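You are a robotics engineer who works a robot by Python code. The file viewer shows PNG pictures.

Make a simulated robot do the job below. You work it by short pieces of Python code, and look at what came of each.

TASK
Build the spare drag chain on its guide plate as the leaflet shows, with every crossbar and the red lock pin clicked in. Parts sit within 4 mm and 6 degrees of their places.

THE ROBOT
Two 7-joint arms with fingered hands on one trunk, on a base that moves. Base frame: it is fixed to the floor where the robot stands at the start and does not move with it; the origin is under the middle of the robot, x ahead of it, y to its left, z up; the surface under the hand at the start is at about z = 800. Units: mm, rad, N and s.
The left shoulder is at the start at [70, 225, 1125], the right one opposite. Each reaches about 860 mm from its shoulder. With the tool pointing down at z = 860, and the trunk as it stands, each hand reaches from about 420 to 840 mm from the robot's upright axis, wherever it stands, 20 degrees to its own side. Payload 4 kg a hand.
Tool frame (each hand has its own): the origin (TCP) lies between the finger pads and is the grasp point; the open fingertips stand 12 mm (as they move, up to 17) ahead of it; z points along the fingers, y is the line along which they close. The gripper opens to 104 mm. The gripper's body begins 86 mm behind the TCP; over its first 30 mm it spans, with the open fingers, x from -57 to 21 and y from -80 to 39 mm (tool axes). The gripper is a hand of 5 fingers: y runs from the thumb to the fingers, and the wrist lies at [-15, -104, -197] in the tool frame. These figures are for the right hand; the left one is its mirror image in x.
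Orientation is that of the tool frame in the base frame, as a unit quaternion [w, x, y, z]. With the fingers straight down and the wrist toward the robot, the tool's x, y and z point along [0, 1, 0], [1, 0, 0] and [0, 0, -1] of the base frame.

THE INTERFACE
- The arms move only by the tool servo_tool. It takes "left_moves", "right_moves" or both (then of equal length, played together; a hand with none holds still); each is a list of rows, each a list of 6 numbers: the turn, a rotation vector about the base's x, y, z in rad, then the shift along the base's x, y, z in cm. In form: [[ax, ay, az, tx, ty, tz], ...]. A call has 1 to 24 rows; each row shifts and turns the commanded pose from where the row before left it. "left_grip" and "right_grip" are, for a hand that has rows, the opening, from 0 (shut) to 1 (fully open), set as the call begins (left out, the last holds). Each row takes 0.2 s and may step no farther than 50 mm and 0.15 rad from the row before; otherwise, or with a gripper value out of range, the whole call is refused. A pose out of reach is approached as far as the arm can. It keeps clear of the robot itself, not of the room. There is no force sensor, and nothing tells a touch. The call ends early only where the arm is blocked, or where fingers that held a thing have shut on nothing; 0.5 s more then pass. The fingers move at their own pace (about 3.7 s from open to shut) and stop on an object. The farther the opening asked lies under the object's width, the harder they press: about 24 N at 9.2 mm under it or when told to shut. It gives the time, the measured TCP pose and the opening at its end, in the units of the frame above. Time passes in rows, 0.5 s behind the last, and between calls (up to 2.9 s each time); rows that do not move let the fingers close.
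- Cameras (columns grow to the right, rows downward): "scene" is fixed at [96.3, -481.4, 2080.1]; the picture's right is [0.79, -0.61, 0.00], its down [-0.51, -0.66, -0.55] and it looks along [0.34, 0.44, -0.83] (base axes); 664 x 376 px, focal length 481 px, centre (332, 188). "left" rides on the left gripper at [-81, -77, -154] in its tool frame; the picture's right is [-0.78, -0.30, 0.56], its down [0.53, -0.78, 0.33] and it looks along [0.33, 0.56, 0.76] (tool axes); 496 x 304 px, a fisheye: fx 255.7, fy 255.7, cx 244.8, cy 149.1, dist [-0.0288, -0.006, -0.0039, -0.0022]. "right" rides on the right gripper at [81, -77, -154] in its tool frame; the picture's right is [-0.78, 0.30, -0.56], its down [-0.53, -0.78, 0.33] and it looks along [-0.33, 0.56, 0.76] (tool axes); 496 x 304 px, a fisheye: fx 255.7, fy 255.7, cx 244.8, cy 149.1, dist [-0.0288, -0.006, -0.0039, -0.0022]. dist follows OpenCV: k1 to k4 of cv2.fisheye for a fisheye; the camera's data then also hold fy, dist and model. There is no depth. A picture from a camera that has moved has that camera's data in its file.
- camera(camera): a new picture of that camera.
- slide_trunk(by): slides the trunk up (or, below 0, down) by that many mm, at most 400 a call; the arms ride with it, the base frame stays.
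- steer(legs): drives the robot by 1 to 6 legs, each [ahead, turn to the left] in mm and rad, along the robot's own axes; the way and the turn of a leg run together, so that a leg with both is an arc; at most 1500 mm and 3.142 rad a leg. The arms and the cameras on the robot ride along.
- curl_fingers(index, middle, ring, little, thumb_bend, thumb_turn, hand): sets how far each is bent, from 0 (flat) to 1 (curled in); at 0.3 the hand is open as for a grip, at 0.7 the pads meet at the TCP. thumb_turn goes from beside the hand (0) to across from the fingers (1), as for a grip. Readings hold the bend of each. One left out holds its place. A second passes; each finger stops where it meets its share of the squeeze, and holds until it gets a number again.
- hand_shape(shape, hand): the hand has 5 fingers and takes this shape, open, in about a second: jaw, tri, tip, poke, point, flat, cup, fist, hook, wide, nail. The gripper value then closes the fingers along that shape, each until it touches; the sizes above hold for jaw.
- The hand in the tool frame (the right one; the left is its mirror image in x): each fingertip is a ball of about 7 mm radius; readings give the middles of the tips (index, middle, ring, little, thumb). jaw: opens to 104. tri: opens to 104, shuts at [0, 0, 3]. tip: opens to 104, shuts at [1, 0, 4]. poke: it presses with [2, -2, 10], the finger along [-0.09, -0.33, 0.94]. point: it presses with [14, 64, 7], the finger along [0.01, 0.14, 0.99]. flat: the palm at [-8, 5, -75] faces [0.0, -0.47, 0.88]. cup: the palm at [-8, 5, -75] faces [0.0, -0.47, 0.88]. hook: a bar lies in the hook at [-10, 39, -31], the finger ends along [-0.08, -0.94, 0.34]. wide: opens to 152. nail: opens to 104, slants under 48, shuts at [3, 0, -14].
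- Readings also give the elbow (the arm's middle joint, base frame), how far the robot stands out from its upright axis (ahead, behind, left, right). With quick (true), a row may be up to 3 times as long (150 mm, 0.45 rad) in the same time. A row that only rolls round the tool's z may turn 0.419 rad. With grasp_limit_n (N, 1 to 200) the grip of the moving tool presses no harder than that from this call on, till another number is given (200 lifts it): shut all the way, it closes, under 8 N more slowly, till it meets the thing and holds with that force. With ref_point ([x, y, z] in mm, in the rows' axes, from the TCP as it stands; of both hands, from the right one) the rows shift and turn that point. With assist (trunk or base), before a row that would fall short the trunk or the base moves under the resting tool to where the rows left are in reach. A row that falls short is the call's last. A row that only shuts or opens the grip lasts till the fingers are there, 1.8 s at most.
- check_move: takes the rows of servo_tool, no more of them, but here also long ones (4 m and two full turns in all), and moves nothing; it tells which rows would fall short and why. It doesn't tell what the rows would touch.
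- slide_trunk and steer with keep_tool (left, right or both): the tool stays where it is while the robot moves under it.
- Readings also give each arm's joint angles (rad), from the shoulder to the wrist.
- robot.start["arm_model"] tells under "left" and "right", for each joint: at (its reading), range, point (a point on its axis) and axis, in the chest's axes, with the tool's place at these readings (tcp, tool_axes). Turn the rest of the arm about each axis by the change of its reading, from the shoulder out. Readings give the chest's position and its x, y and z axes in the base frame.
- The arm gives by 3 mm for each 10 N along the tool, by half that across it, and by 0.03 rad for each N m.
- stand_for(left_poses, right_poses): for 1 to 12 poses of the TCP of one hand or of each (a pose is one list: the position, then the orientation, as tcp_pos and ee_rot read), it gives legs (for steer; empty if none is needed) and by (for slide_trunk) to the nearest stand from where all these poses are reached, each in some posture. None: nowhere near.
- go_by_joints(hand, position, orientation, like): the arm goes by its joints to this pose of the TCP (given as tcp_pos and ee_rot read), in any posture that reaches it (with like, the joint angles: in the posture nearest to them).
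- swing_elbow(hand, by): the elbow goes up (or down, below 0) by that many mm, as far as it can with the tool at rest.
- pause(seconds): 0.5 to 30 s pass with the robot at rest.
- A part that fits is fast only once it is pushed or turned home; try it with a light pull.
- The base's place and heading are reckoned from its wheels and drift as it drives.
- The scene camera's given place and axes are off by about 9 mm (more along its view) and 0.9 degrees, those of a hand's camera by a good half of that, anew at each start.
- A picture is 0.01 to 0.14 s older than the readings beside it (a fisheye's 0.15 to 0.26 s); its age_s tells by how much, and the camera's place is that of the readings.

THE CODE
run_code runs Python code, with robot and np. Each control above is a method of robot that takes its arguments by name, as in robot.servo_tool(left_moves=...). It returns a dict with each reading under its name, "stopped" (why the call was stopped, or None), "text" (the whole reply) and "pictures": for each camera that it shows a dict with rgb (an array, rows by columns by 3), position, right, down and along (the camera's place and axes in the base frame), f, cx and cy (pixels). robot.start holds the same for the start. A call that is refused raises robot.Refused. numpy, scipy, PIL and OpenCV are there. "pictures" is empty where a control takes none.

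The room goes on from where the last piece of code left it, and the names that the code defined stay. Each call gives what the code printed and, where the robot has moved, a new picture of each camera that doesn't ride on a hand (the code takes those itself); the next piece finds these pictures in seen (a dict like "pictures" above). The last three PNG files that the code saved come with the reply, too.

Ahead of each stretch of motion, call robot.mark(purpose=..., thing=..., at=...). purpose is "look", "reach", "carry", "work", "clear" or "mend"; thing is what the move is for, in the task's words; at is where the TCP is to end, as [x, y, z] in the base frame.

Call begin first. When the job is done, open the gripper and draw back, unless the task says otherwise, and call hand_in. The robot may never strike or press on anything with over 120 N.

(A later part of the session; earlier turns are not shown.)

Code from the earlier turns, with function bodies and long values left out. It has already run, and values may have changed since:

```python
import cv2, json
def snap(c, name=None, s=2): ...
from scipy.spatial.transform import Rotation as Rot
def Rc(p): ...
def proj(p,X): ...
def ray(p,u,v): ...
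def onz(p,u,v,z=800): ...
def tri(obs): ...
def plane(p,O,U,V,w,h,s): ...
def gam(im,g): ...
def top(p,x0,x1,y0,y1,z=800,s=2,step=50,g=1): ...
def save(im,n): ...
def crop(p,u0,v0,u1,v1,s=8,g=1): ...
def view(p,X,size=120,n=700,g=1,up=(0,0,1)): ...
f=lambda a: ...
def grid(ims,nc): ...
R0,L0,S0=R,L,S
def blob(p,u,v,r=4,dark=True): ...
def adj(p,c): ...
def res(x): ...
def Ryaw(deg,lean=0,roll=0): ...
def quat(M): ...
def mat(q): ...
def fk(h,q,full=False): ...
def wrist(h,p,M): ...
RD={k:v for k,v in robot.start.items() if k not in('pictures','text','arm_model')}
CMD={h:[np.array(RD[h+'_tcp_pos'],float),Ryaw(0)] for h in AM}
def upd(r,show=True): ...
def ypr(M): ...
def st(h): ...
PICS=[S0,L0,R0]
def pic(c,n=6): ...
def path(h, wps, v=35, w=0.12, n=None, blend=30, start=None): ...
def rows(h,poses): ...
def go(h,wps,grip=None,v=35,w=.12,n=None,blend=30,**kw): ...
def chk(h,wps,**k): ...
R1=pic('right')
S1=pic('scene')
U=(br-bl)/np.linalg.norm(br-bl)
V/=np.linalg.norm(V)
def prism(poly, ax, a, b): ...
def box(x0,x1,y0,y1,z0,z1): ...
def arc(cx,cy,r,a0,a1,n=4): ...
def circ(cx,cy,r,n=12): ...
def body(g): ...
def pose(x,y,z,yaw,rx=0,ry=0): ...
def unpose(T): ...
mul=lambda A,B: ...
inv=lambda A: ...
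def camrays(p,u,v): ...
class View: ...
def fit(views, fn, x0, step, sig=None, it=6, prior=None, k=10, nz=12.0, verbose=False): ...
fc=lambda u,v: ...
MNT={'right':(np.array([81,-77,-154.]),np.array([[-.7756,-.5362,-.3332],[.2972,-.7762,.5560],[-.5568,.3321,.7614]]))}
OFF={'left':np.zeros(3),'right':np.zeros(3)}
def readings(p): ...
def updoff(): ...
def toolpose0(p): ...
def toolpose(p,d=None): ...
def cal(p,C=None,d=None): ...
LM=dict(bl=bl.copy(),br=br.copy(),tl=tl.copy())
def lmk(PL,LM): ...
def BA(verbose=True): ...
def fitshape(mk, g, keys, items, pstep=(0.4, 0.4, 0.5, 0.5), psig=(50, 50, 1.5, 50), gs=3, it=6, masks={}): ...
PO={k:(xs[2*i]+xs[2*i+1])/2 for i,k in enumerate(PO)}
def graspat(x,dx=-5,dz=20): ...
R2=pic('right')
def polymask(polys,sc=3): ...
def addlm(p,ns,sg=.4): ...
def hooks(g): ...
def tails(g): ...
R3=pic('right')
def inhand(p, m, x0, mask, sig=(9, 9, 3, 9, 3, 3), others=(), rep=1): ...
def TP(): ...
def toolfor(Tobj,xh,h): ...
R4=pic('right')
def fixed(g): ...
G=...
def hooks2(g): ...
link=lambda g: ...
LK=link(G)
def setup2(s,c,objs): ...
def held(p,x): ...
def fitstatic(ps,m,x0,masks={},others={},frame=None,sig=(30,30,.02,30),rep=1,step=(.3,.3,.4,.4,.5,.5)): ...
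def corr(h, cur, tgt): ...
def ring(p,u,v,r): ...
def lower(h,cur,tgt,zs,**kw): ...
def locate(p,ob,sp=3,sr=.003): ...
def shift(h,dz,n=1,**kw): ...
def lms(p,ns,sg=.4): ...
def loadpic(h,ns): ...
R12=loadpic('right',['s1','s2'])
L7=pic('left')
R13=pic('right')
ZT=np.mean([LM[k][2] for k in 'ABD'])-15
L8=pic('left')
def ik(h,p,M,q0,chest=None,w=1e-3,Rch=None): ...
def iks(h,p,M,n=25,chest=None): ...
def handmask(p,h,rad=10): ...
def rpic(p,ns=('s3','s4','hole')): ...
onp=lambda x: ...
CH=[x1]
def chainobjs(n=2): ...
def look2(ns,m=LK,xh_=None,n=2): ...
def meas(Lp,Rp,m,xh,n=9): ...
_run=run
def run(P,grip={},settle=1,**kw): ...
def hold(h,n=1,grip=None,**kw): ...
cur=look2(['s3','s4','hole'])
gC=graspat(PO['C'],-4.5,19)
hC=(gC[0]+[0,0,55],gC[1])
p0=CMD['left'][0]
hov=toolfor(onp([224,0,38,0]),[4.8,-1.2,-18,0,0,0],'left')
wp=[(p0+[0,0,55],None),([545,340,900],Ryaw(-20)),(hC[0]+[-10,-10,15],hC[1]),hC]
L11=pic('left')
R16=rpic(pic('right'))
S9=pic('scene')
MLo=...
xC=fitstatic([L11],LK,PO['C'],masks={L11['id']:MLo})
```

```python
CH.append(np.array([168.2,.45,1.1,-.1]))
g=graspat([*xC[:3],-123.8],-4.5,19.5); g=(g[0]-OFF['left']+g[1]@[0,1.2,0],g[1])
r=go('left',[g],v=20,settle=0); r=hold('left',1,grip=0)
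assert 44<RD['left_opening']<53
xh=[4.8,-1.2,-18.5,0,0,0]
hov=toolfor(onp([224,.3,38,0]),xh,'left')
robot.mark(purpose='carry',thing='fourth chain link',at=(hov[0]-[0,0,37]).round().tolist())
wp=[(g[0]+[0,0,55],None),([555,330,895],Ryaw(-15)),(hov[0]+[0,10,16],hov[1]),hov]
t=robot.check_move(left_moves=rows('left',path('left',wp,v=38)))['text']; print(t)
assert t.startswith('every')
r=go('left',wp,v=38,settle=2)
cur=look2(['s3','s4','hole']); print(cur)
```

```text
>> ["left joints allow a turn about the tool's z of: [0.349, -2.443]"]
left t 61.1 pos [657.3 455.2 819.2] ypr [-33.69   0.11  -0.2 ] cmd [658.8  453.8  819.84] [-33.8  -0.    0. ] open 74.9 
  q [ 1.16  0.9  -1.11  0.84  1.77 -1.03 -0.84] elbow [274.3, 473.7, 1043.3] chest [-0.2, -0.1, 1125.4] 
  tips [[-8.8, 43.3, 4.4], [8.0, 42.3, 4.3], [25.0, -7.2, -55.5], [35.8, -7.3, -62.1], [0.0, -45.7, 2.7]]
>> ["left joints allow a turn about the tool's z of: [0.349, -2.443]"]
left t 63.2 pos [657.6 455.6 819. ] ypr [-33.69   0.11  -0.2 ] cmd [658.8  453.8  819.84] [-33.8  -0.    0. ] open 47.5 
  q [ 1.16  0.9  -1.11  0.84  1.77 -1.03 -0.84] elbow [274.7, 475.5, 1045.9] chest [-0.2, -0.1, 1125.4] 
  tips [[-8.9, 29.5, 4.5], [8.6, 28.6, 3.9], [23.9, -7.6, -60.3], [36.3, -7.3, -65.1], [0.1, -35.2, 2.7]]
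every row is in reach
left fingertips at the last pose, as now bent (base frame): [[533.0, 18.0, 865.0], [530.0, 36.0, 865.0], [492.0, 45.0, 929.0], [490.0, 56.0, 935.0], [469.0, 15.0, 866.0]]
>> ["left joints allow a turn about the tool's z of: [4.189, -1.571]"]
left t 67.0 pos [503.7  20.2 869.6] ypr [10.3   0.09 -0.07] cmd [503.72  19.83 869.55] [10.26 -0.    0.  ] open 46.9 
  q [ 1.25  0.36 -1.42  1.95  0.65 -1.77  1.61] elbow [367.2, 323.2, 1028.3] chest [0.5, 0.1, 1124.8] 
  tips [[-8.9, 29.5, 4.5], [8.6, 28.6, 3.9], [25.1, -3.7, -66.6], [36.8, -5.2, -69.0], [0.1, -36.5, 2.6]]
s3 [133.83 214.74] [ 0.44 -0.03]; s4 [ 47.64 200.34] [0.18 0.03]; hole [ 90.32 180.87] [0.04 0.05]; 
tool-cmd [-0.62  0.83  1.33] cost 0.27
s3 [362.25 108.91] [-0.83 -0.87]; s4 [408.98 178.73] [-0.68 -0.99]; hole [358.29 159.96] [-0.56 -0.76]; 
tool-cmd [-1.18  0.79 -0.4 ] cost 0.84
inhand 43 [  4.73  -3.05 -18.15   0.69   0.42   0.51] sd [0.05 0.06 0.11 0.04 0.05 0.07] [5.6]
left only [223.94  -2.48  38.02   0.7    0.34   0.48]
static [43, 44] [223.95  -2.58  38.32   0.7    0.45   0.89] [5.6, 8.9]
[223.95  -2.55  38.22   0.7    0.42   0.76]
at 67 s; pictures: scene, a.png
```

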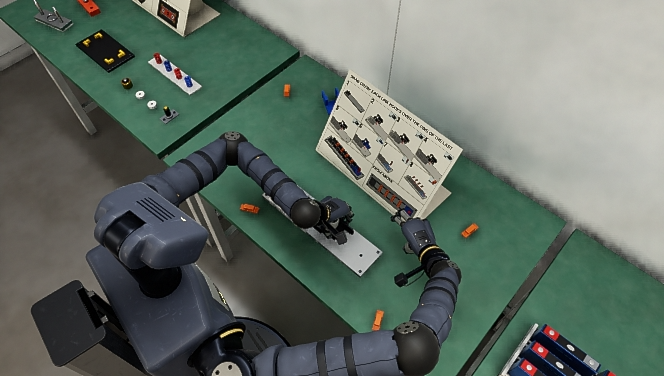

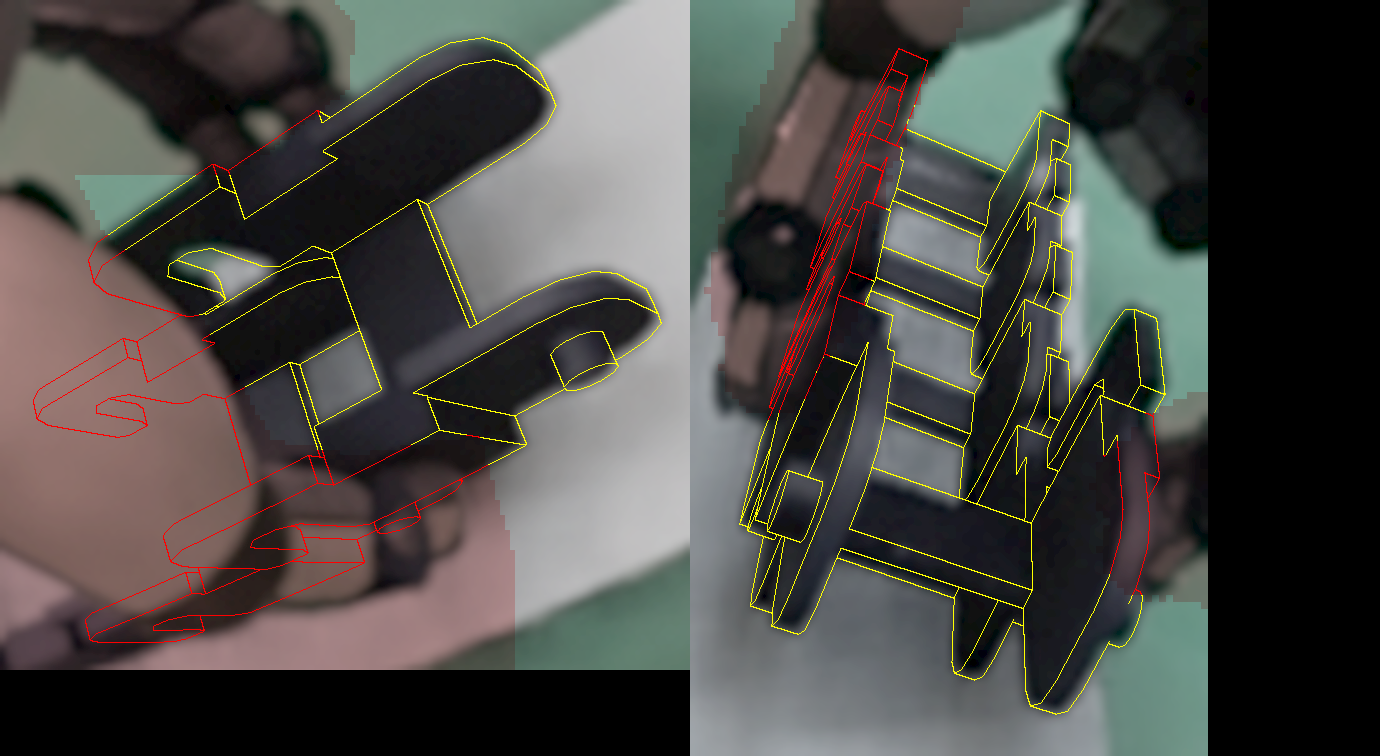

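```python
r=lower('left',cur[:4],[223.6,.3,0,0],[37,35,32,28,23,17,11,5,1,-.5])
xh=meas.xh*[1,1,1,1,0,0]
cur=look2(['s3','s4','hole']); print(cur)
```

```text
>> ["left joints allow a turn about the tool's z of: [4.189, -1.571]"]
left t 69.3 pos [506.8  21.7 832. ] ypr [ 9.82  0.09 -0.07] cmd [506.51  20.64 830.83] [ 9.57 -0.    0.  ] open 47.1 
  q [ 1.19  0.37 -1.46  1.92  0.58 -1.7   1.61] elbow [362.0, 326.8, 1010.6] chest [-1.1, -0.2, 1124.7] 
  tips [[-8.9, 29.5, 4.5], [8.6, 28.6, 3.9], [25.1, -3.7, -66.6], [36.8, -5.2, -69.0], [0.1, -36.5, 2.6]]
s3 [133.91 214.84] [ 0.46 -0.03]; s4 [ 47.75 200.45] [0.31 0.04]; hole [ 90.41 180.97] [0.12 0.08]; 
tool-cmd [-0.87  0.81  1.49] cost 0.23
s3 [354.99  89.11] [-0.12  0.06]; s4 [412.64 167.88] [-0.46 -0.51]; hole [351.5  147.14] [ 0.17 -0.23]; 
tool-cmd [-0.51  0.78  0.71] cost 0.75
inhand 45 [  4.73  -3.53 -17.75   0.69   0.29   0.34] sd [0.06 0.1  0.16 0.07 0.07 0.08] [4.8]
left only [223.75   0.58   0.82   0.12   0.31   0.28]
static [45, 46] [223.84   0.5    1.29  -0.     0.53   0.33] [4.8, 9.7]
[223.81   0.53   1.13   0.04   0.46   0.31]
at 69 s; pictures: scene, a.png
```

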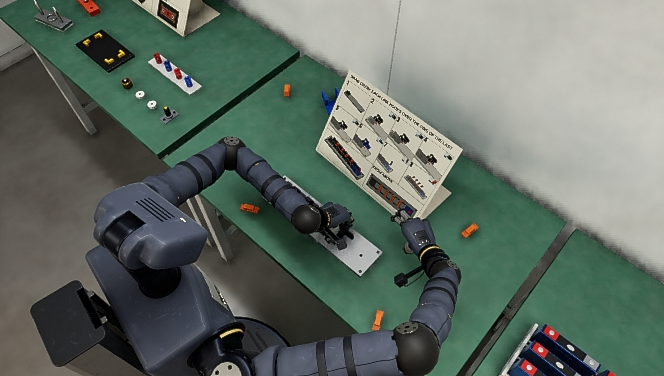

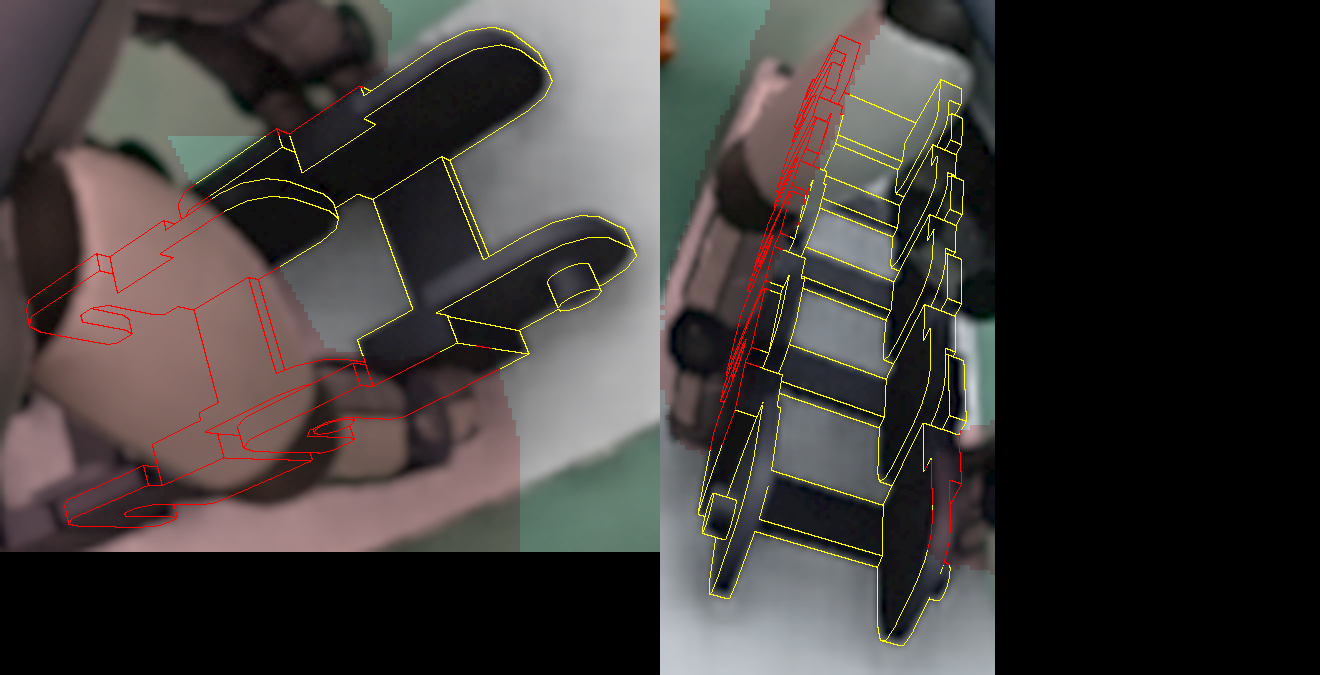

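```python
CH.append(np.array([223.8,.5,1.1,0]))
X1p=[350,264,808];X3p=[825,-198,808];X2p=[720,600,808];X4p=[437,-239,808]
ims=[view(cal(p),X,90,450,.7) for p,X in[(R4,X1p),(R12,X1p),(R13,X1p),(L8,X1p),(S1,X1p),(R1,X3p),(R2,X3p),(L11,X2p)]]
ims+=[view(cal(p),[548,-355,830],110,450,.7) for p in(R1,S0,L7)]+[view(cal(L0),[812,465,812],130,450,.7)]
save(grid(ims,4),'a')
save(gam(plane(cal(R4),LM['bl']-V*180,U,V,420,180,4),.7),'b')
```

```text
at 69 s; pictures: a.png, b.png
```

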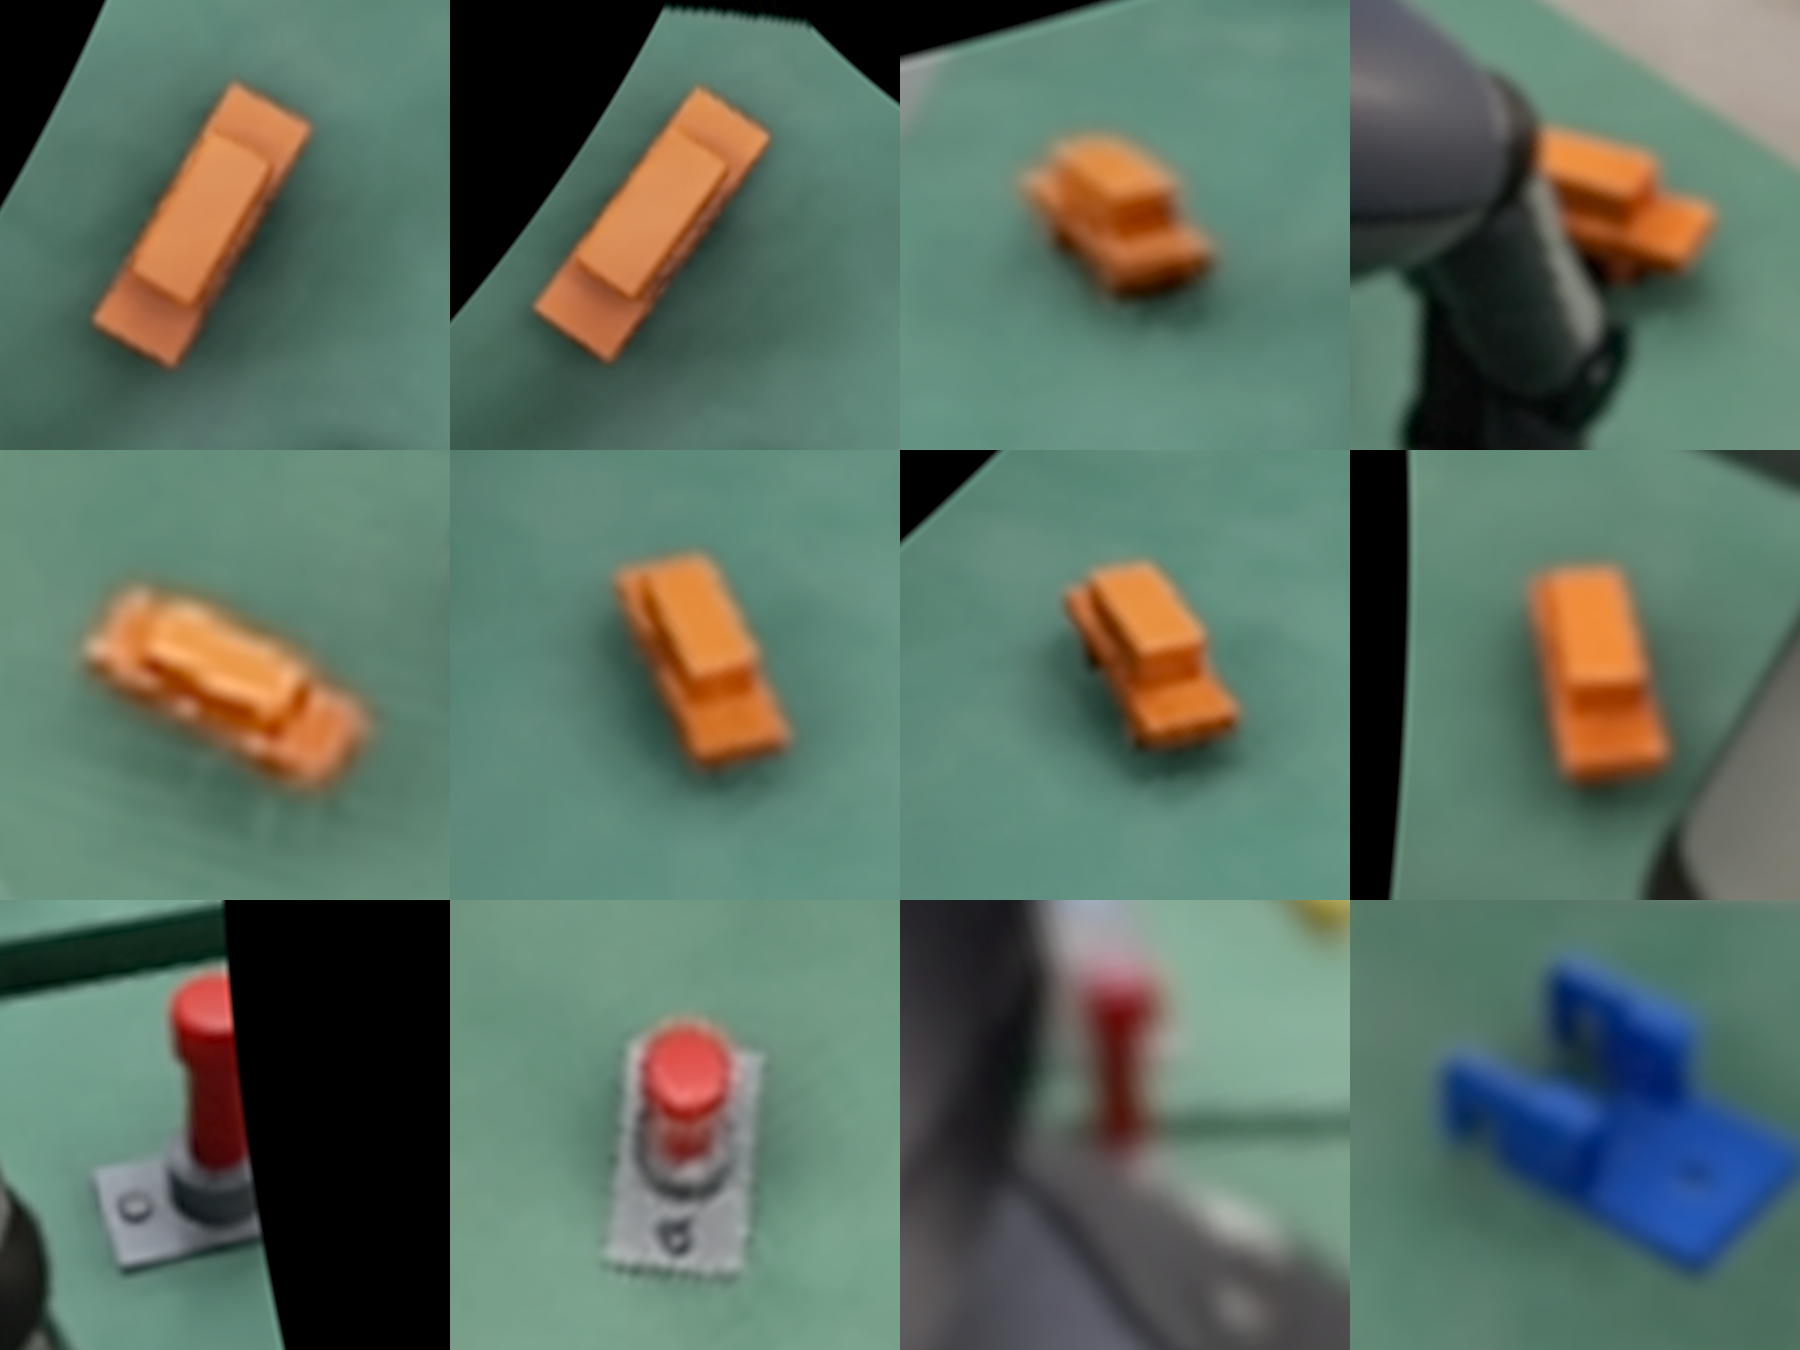

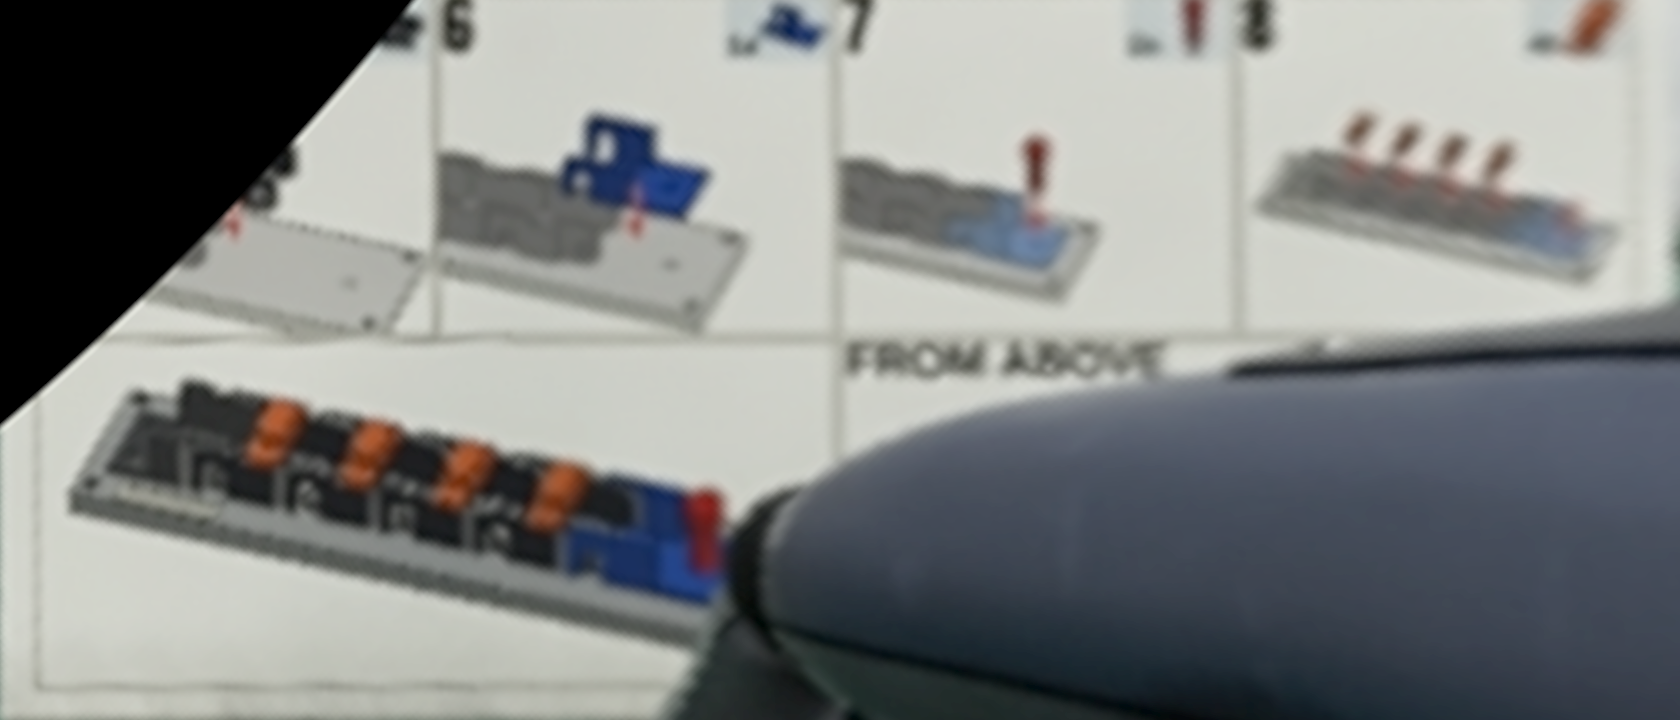

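```python
GX=dict(lz=8,pt=4,pw=8.8,pl=27.5,bw=7,bl=16,bh=11,lw=6,ly=17.3,lt=3)
def bar(g):
    z1=g['lz']+g['pt']
    return [box(-g['pw'],g['pw'],-g['pl'],g['pl'],g['lz'],z1),box(-g['bw'],g['bw'],-g['bl'],g['bl'],z1-1,z1+g['bh']),box(-g['lw'],g['lw'],g['ly']-g['lt'],g['ly'],0,g['lz']+1),box(-g['lw'],g['lw'],-g['ly'],-g['ly']+g['lt'],0,g['lz']+1)]
XB=bar(GX); PX={}
PX['X1']=fitstatic([R12,R16,L0,S1],XB,[350,264,ZT,35],rep=3,sig=(30,30,.3,30))
PX['X3']=fitstatic([R1,R3,S1],XB,[825,-198,ZT,-90],rep=3,sig=(30,30,.3,30))
PX['X2']=fitstatic([L11,S1],XB,[720,600,ZT,-35],rep=3,sig=(30,30,.3,30))
PX['X4']=fitstatic([S1],XB,[440,-237,ZT,-60],rep=3)
items=[(p,[*PX[k][:2],ZT,PX[k][3]]) for k,p in[('X1',R12),('X1',R16),('X1',L8),('X3',R1),('X3',R3),('X2',L11)]]
M8=polymask([[(0,912),(0,600),(340,430),(470,325),(530,325),(555,345),(660,335),(740,430),(600,600)]])
GX,xs,vs,cs=fitshape(bar,GX,['lz','pt','pw','pl','bw','bl','bh','lw'],items,psig=(50,50,.02,50),gs=1,it=5,masks={L8['id']:M8}); XB=bar(GX); print(np.array(xs))
def blue(g): return hooks2({**g,'H':g['zt']})+[box(-g['c'],g['c'],g['yi'],g['W'],0,g['zt']),box(-g['c'],g['c'],-g['W'],-g['yi'],0,g['zt']),box(-g['c'],50,-g['W'],g['W'],0,4)]
BL=blue(G); PO['Bl']=fitstatic([L0],BL,[812,465,ZT,-112],rep=3)
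save(grid([v.show(c,[(XB,pose(*x))],z=int(480/max(v.w,v.h)),g=.7) for v,c,x in zip(vs,cs,xs)]+[fitstatic.show(z=9)],4),'a')
print(tri([(cal(R1),265+54.5,265+35.3),(cal(S0),418+25.5,306+15.8)]))
```

```text
static [18, 41, 1, 4] [349.3  260.95 798.57  36.6 ] [23.6, 17.3, 11.6, 11.8]
static [3, 6, 4] [ 826.67 -202.67  800.76  -89.18] [11.9, 14.2, 9.6]
static [40, 4] [721.37 596.17 800.68 -37.79] [9.9, 12.5]
static [4] [ 434.33 -241.55  800.28  -55.65] [11.1]
{'lz': 8.6, 'pt': 3.9, 'pw': 8.5, 'pl': 27.0, 'bw': 7.0, 'bl': 16.4, 'bh': 9.6, 'lw': 5.0} [14.7, 14.0, 8.4, 9.4, 11.7, 8.6]
[[ 348.58  260.09  800.29   38.97]
 [ 348.73  258.51  800.28   39.36]
 [ 349.58  261.35  800.28   39.82]
 [ 826.42 -203.07  800.28  -89.28]
 [ 828.13 -202.93  800.28  -89.34]
 [ 721.7   596.44  800.28  -38.13]]
static [1] [ 818.14  454.87  800.28 -110.96] [7.9]
(array([ 549.98, -357.79,  866.34]), [array([-0.29,  0.44]), array([ 0.23, -0.09])])
at 69 s; pictures: a.png
```

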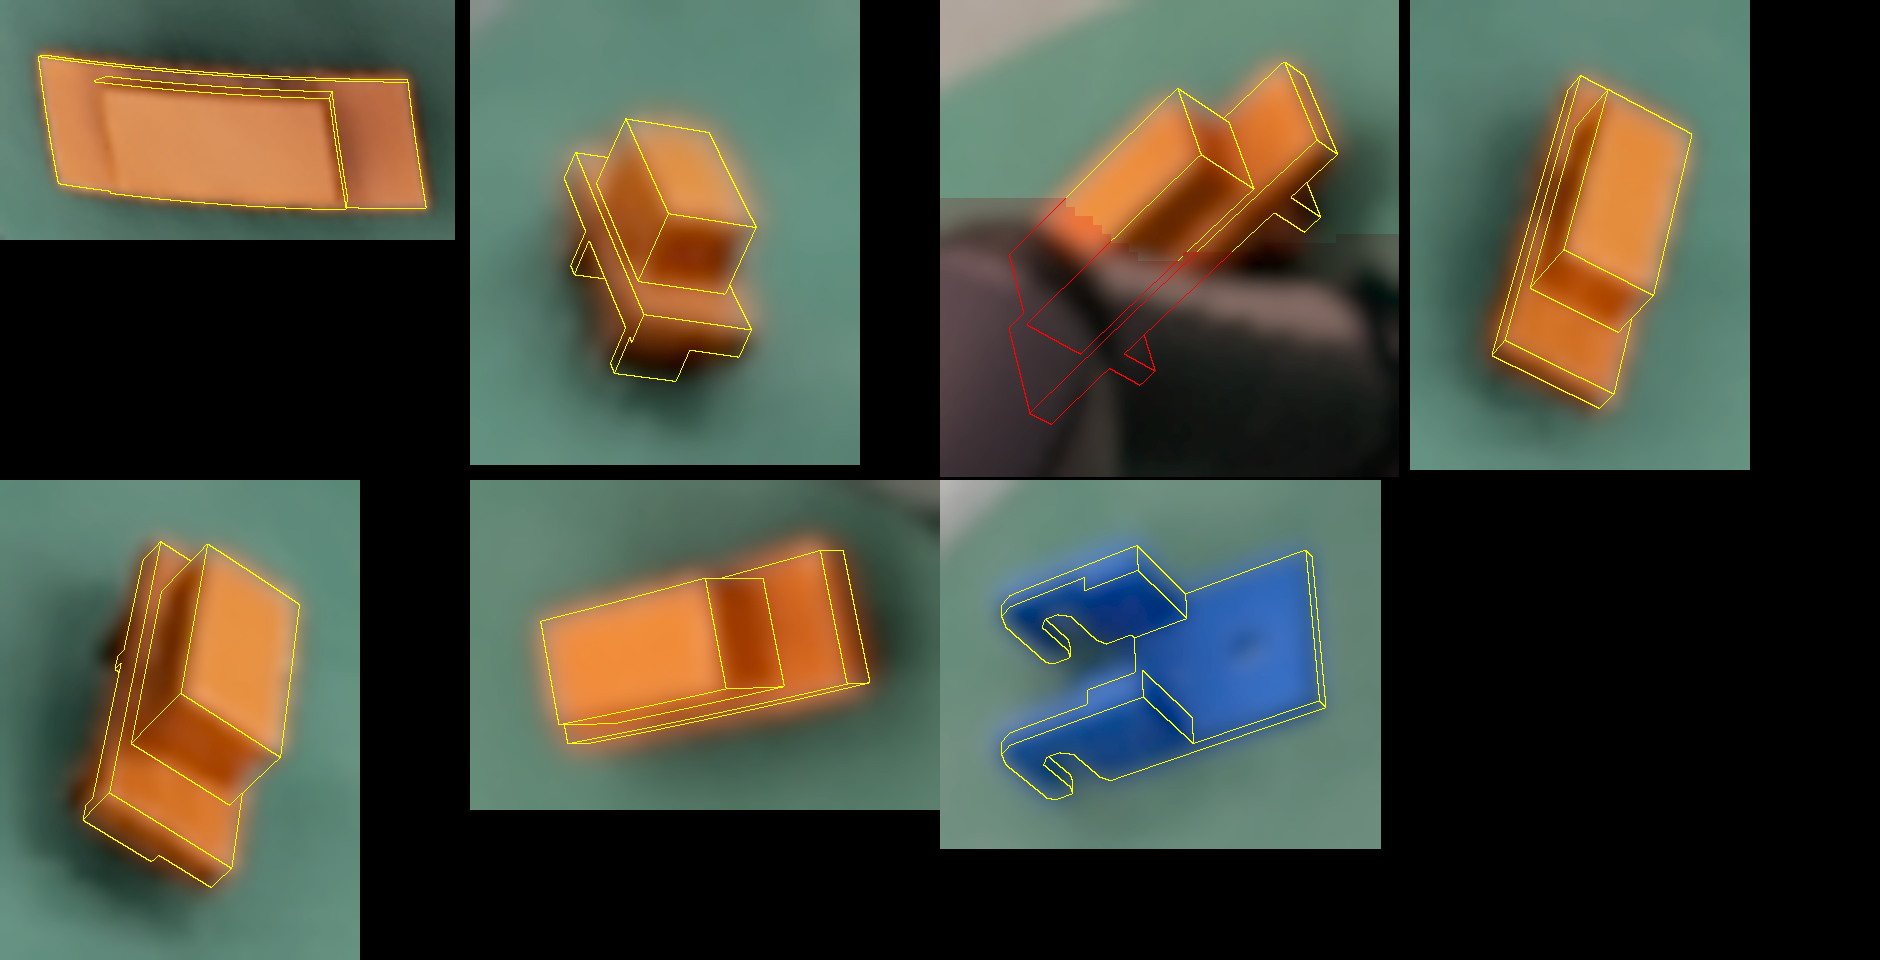

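```python
c=cal(L7)
# vertical plane through the robot's axis, y=0
im=np.ascontiguousarray(gam(plane(c,[400,0,1200],[-1,0,0],[0,0,-1],900,1200,.8),.6))
for x in range(-400,401,100): cv2.line(im,(int((400-x)*.8),0),(int((400-x)*.8),20),(255,255,0)); cv2.putText(im,str(x),(int((400-x)*.8),34),0,.4,(255,255,0))
for z in range(0,1200,100): cv2.line(im,(0,int((1200-z)*.8)),(20,int((1200-z)*.8)),(255,255,0)); cv2.putText(im,str(z),(22,int((1200-z)*.8)),0,.4,(255,255,0))
im2=np.ascontiguousarray(crop(S9,0,150,400,376,3,.5)); c=cal(S9)
for z,col in((1125,(255,0,0)),(900,(0,255,0)),(250,(0,0,255))):
    for r_ in((100,) if z>500 else (270,)):
        pts=proj(c,[[r_*np.cos(a),r_*np.sin(a),z] for a in np.linspace(0,6.283,40)]); cv2.polylines(im2,[((pts-[0,150])*3).astype(np.int32)],True,col)
save(np.concatenate([im,np.pad(im2,((0,im.shape[0]-im2.shape[0]),(0,0),(0,0)))],1),'a')
print(RD['stands out'],RD['robot x, y, heading'])
```

```text
[672.0, 270.0, 387.0, 469.0] [2.4, -1.3, 0.002]
at 69 s; pictures: a.png
```

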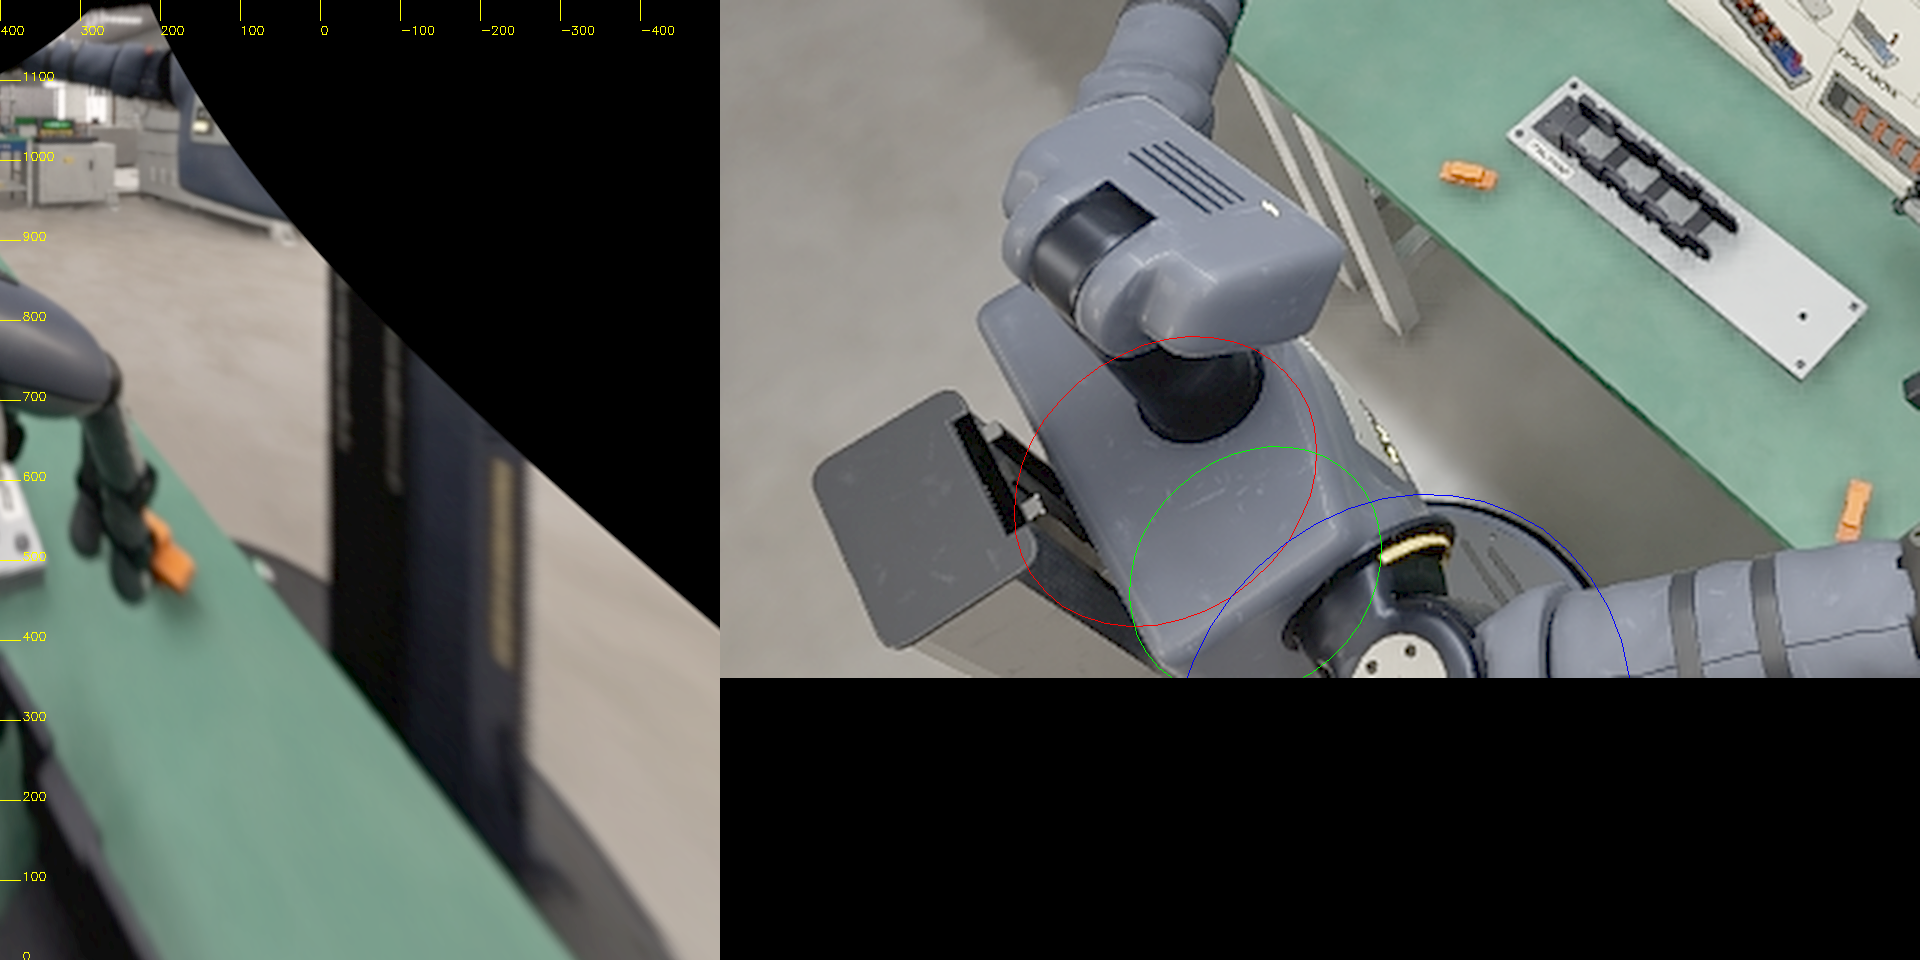

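```python
gBl=graspat(PO['Bl'],-4.5,19.5); p0=CMD['left'][0]; hBl=(gBl[0]+[-185,0,62],gBl[1])
wp=[(p0+[0,0,55],None),([540,330,895],Ryaw(-12)),hBl]
t=robot.check_move(left_moves=rows('left',path('left',wp,v=38)))['text']; print(t); assert t.startswith('every')
qq,e=ik('right',CMD['right'][0],CMD['right'][1],np.array(RD['right_joint angles']),chest=[185,0,1125]); print(qq,e,fk('right',qq,True)[2][3]+[185,0,1125])
robot.mark(purpose='clear',thing='fourth chain link',at=(p0+[0,0,55]).round().tolist())
hold('left',1,grip=.72)
robot.mark(purpose='reach',thing='blue end piece of the drag chain',at=gBl[0].round().tolist())
r=go('left',wp,v=38,settle=0)
b0=np.array(RD['robot x, y, heading']); lp0=np.array(RD['left_tcp_pos'])
r=upd(robot.steer(legs=[[185,0]],keep_tool='right')); print(RD['robot x, y, heading'],RD['chest axes']); st('left');st('right')
L12=pic('left');R17=pic('right');S10=pic('scene')
save(crop(L12,0,0,496,304,3,.6),'a');save(crop(R17,0,0,496,304,3,.6),'b')
```

```text
every row is in reach
left fingertips at the last pose, as now bent (base frame): [[658.0, 442.0, 878.0], [665.0, 459.0, 878.0], [639.0, 486.0, 948.0], [643.0, 497.0, 952.0], [601.0, 474.0, 879.0]]
[ 2.04  1.02 -2.55  2.13 -2.55 -0.29 -2.37] 2.0259430532942937e-06 [ 423.46 -501.51 1192.37]
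>> ["left joints allow a turn about the tool's z of: [4.189, -1.571]"]
left t 70.8 pos [505.8  21.7 829.7] ypr [9.82 0.16 0.01] cmd [506.51  20.64 830.83] [ 9.57 -0.    0.  ] open 75.1 
  q [ 1.19  0.37 -1.46  1.92  0.57 -1.7   1.61] elbow [363.2, 328.3, 1009.7] chest [0.1, 0.1, 1124.8] 
  tips [[-8.8, 44.4, 4.2], [8.6, 44.1, 3.6], [25.5, -6.3, -57.0], [36.9, -7.7, -63.2], [0.7, -45.7, 3.2]]
>> ["left joints allow a turn about the tool's z of: [0.698, -2.618]"]
left t 74.4 pos [634.3 461.8 882.2] ypr [-20.78   0.13  -0.19] cmd [634.75 459.07 881.78] [-20.96  -0.     0.  ] open 75.1 
  q [ 1.25  1.09 -1.21  1.18  1.63 -0.98 -0.37] elbow [232.8, 508.3, 1080.4] chest [0.3, 0.3, 1125.1] 
  tips [[-8.8, 44.4, 4.2], [8.6, 44.1, 3.6], [25.3, -6.7, -54.8], [35.2, -7.8, -62.2], [0.7, -45.7, 3.2]]
[189.6, 2.1, 0.003] [[1.0, 0.0045, 0.0], [-0.0045, 1.0, 0.0], [0.0, 0.0, 1.0]]
left t 78.6 pos [817.5 464.5 882.2] ypr [-20.2    0.19   0.13] cmd [634.75 459.07 881.78] [-20.96  -0.     0.  ] open 75.1 
  q [ 1.25  1.09 -1.21  1.18  1.62 -0.97 -0.37] elbow [415.8, 511.8, 1077.0] chest [185.9, 0.6, 1124.7] 
  tips [[-8.8, 44.4, 4.2], [8.6, 44.1, 3.6], [25.3, -6.7, -54.8], [35.2, -7.8, -62.2], [0.3, -46.0, 3.5]]
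right t 78.6 pos [ 620.7 -106.6  898.8] ypr [ 72.28 -30.06  -0.13] cmd [ 620. -112.  897.] [ 72. -30.   0.] open 71.6 
  q [ 2.07  1.01 -2.57  2.13 -2.49 -0.3  -2.42] elbow [426.2, -497.0, 1200.2] chest [185.9, 0.6, 1124.7] 
  tips [[9.0, 42.0, 4.0], [-9.2, 42.2, 4.7], [-25.1, -6.6, -55.0], [-35.8, -7.9, -61.3], [-0.3, -44.5, 3.3]]
at 79 s; pictures: scene, a.png, b.png
```

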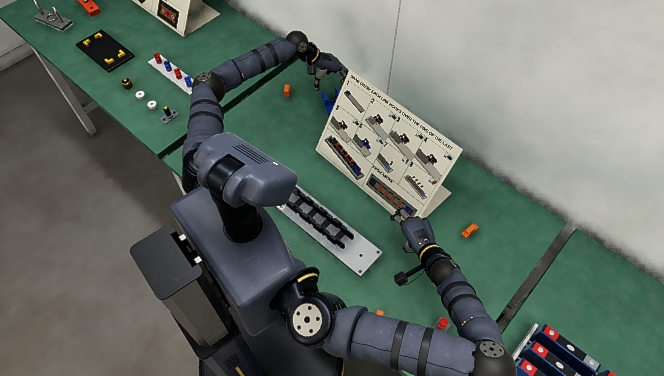

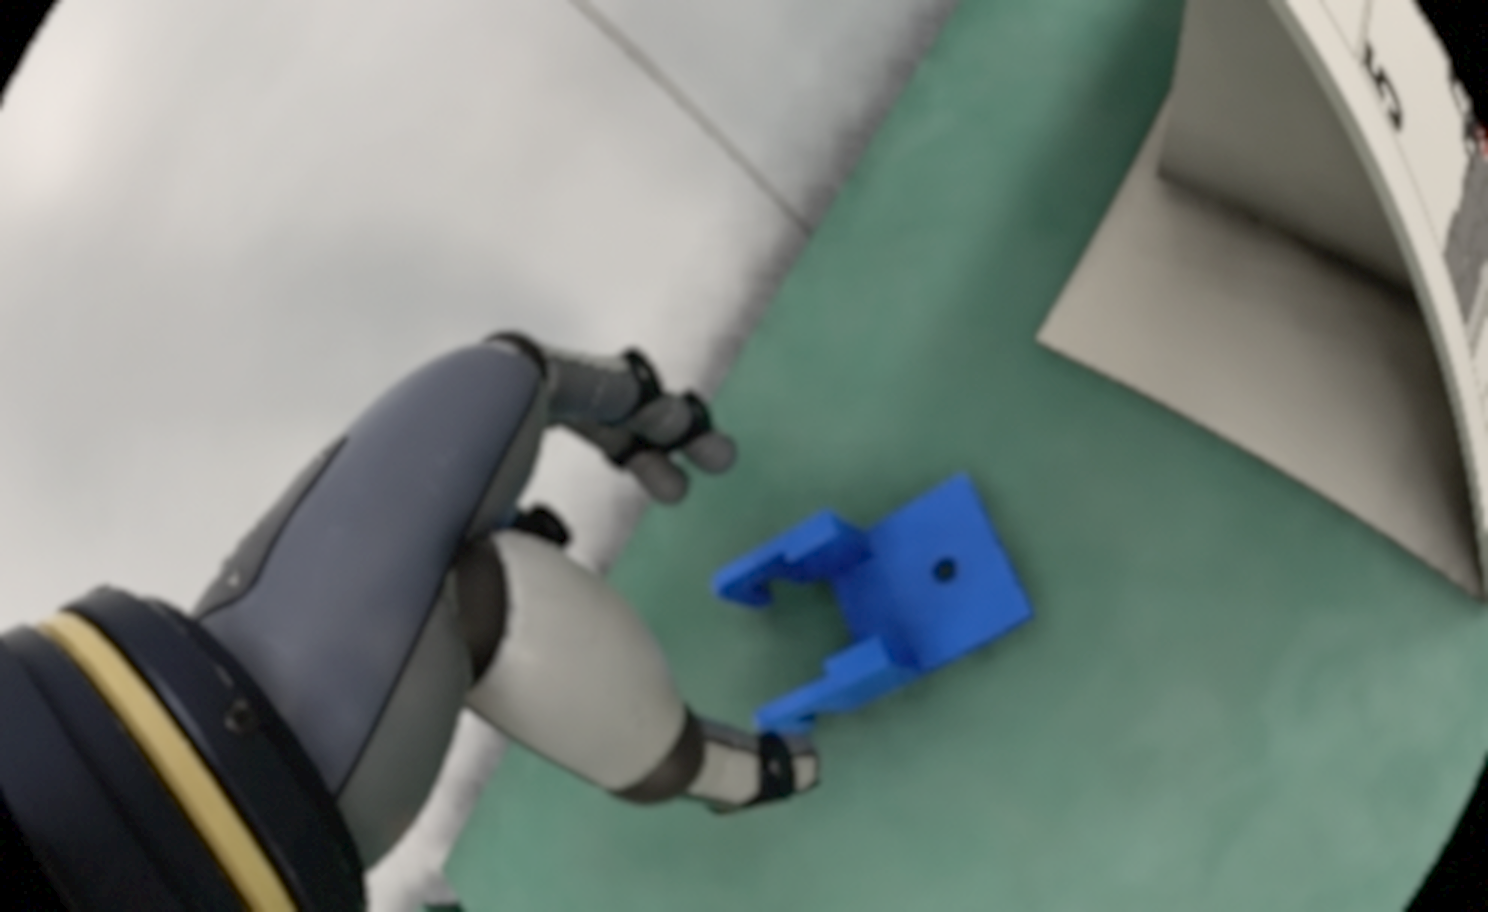

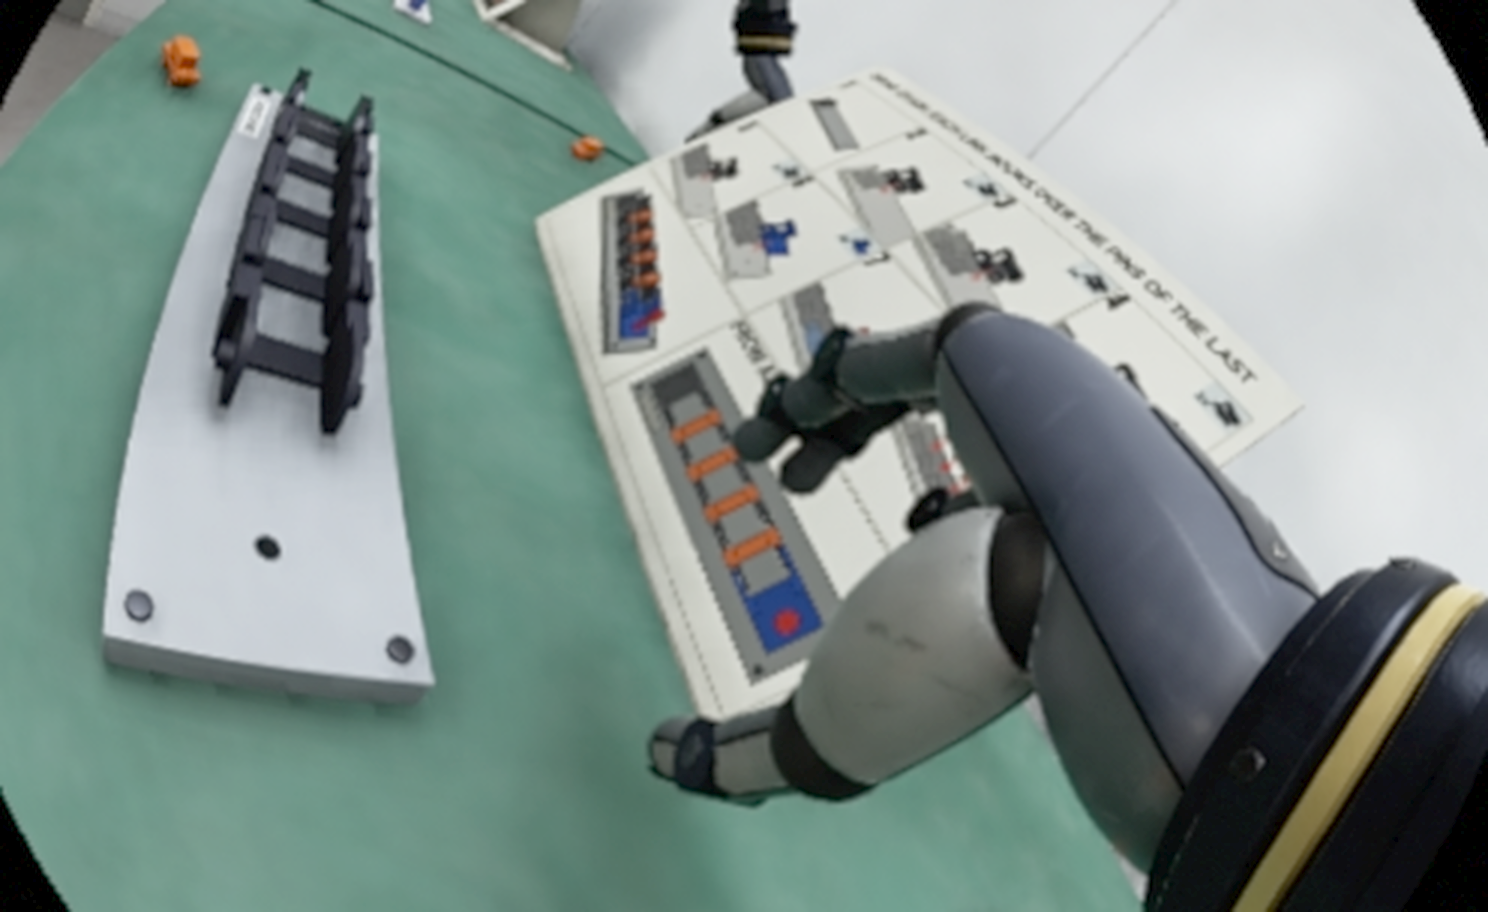

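```python
for p in PICS[:L12['id']]:
    if p['cam']!='scene': toolpose0(p)
def updoff(): pass
def readpose(p):
    h=p['cam']; M=Rot.from_matrix([Rc(p)@MNT[h][1].T,mat(p['rd'][h+'_ee_rot'])]).mean().as_matrix()
    return (p['position']-M@MNT[h][0]+2*np.array(p['rd'][h+'_tcp_pos']))/3,M
for p in(L12,R17): p['T0']=readpose(p)
ob=lms(R17,['s3','s4','hole'])+[(R17,'bl',(f(534),f(219)),.7),(R17,'tl',(f(880),f(66)),1),(R17,'s2',(f(265),f(91)),.6)]; locate(R17,ob,5,.01)
for p in [q for q in PICS if q['cam']=='right' and q['id']>=26 and 'd' in q]:
    a,b=toolpose(p),readpose(p); print(p['id'],a[0]-b[0],ypr(a[1])-ypr(b[1]))
xB=fitstatic([L12],BL,PO['Bl'],masks={L12['id']:MLo},rep=2); save(fitstatic.show(g=.7),'a')
print(proj(cal(L12),LM['bl'])*3+1, 'hole in blue',(onz(cal(L12),f(945),f(570),ZT+3)-xB[:3])@pose(*xB)[1])
x4=fitstatic([R17,S10],LK,CH[3],{},{p['id']:chainobjs(9)[:-1] for p in(R17,S10)},TP(),sig=(9,9,1,9))
```

```text
s3 [132.73 218.02] [ 0.28 -1.7 ]; s4 [ 45.52 203.32] [ 0.38 -1.61]; hole [ 88.79 183.55] [-0.03 -1.38]; 
tool-cmd [0.65 3.39 1.05] cost 0.78
26 [-0.18 -0.46 -0.46] [ 0.03 -0.01  0.03]
28 [ 0.74 -0.23 -0.29] [ 0.02 -0.    0.07]
30 [-1.19  0.15 -0.48] [ 0.01 -0.03  0.03]
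33 [-0.96 -0.39 -0.91] [ 0.04 -0.02  0.  ]
35 [-0.96 -0.39 -0.91] [ 0.04 -0.02  0.  ]
37 [-1.28  0.45 -0.41] [ 0.01 -0.03  0.02]
39 [-0.82  0.24 -0.81] [ 0.01 -0.02  0.05]
41 [-1.2   0.23 -0.47] [ 0.02 -0.03  0.02]
44 [-1.04  0.33 -0.51] [ 0.02 -0.03  0.01]
46 [-0.84  0.3  -0.76] [ 0.01 -0.02  0.06]
48 [ 0.1  -1.51 -0.5 ] [-0.16  0.08  0.03]
static [47] [ 818.35  454.42  800.27 -112.73] [12.4]
[1491.56  607.86] hole in blue [29.02  0.68  3.01]
static [48, 49] [223.33   0.73   0.92  -0.16] [11.1, 16.1]
at 79 s; pictures: a.png
```

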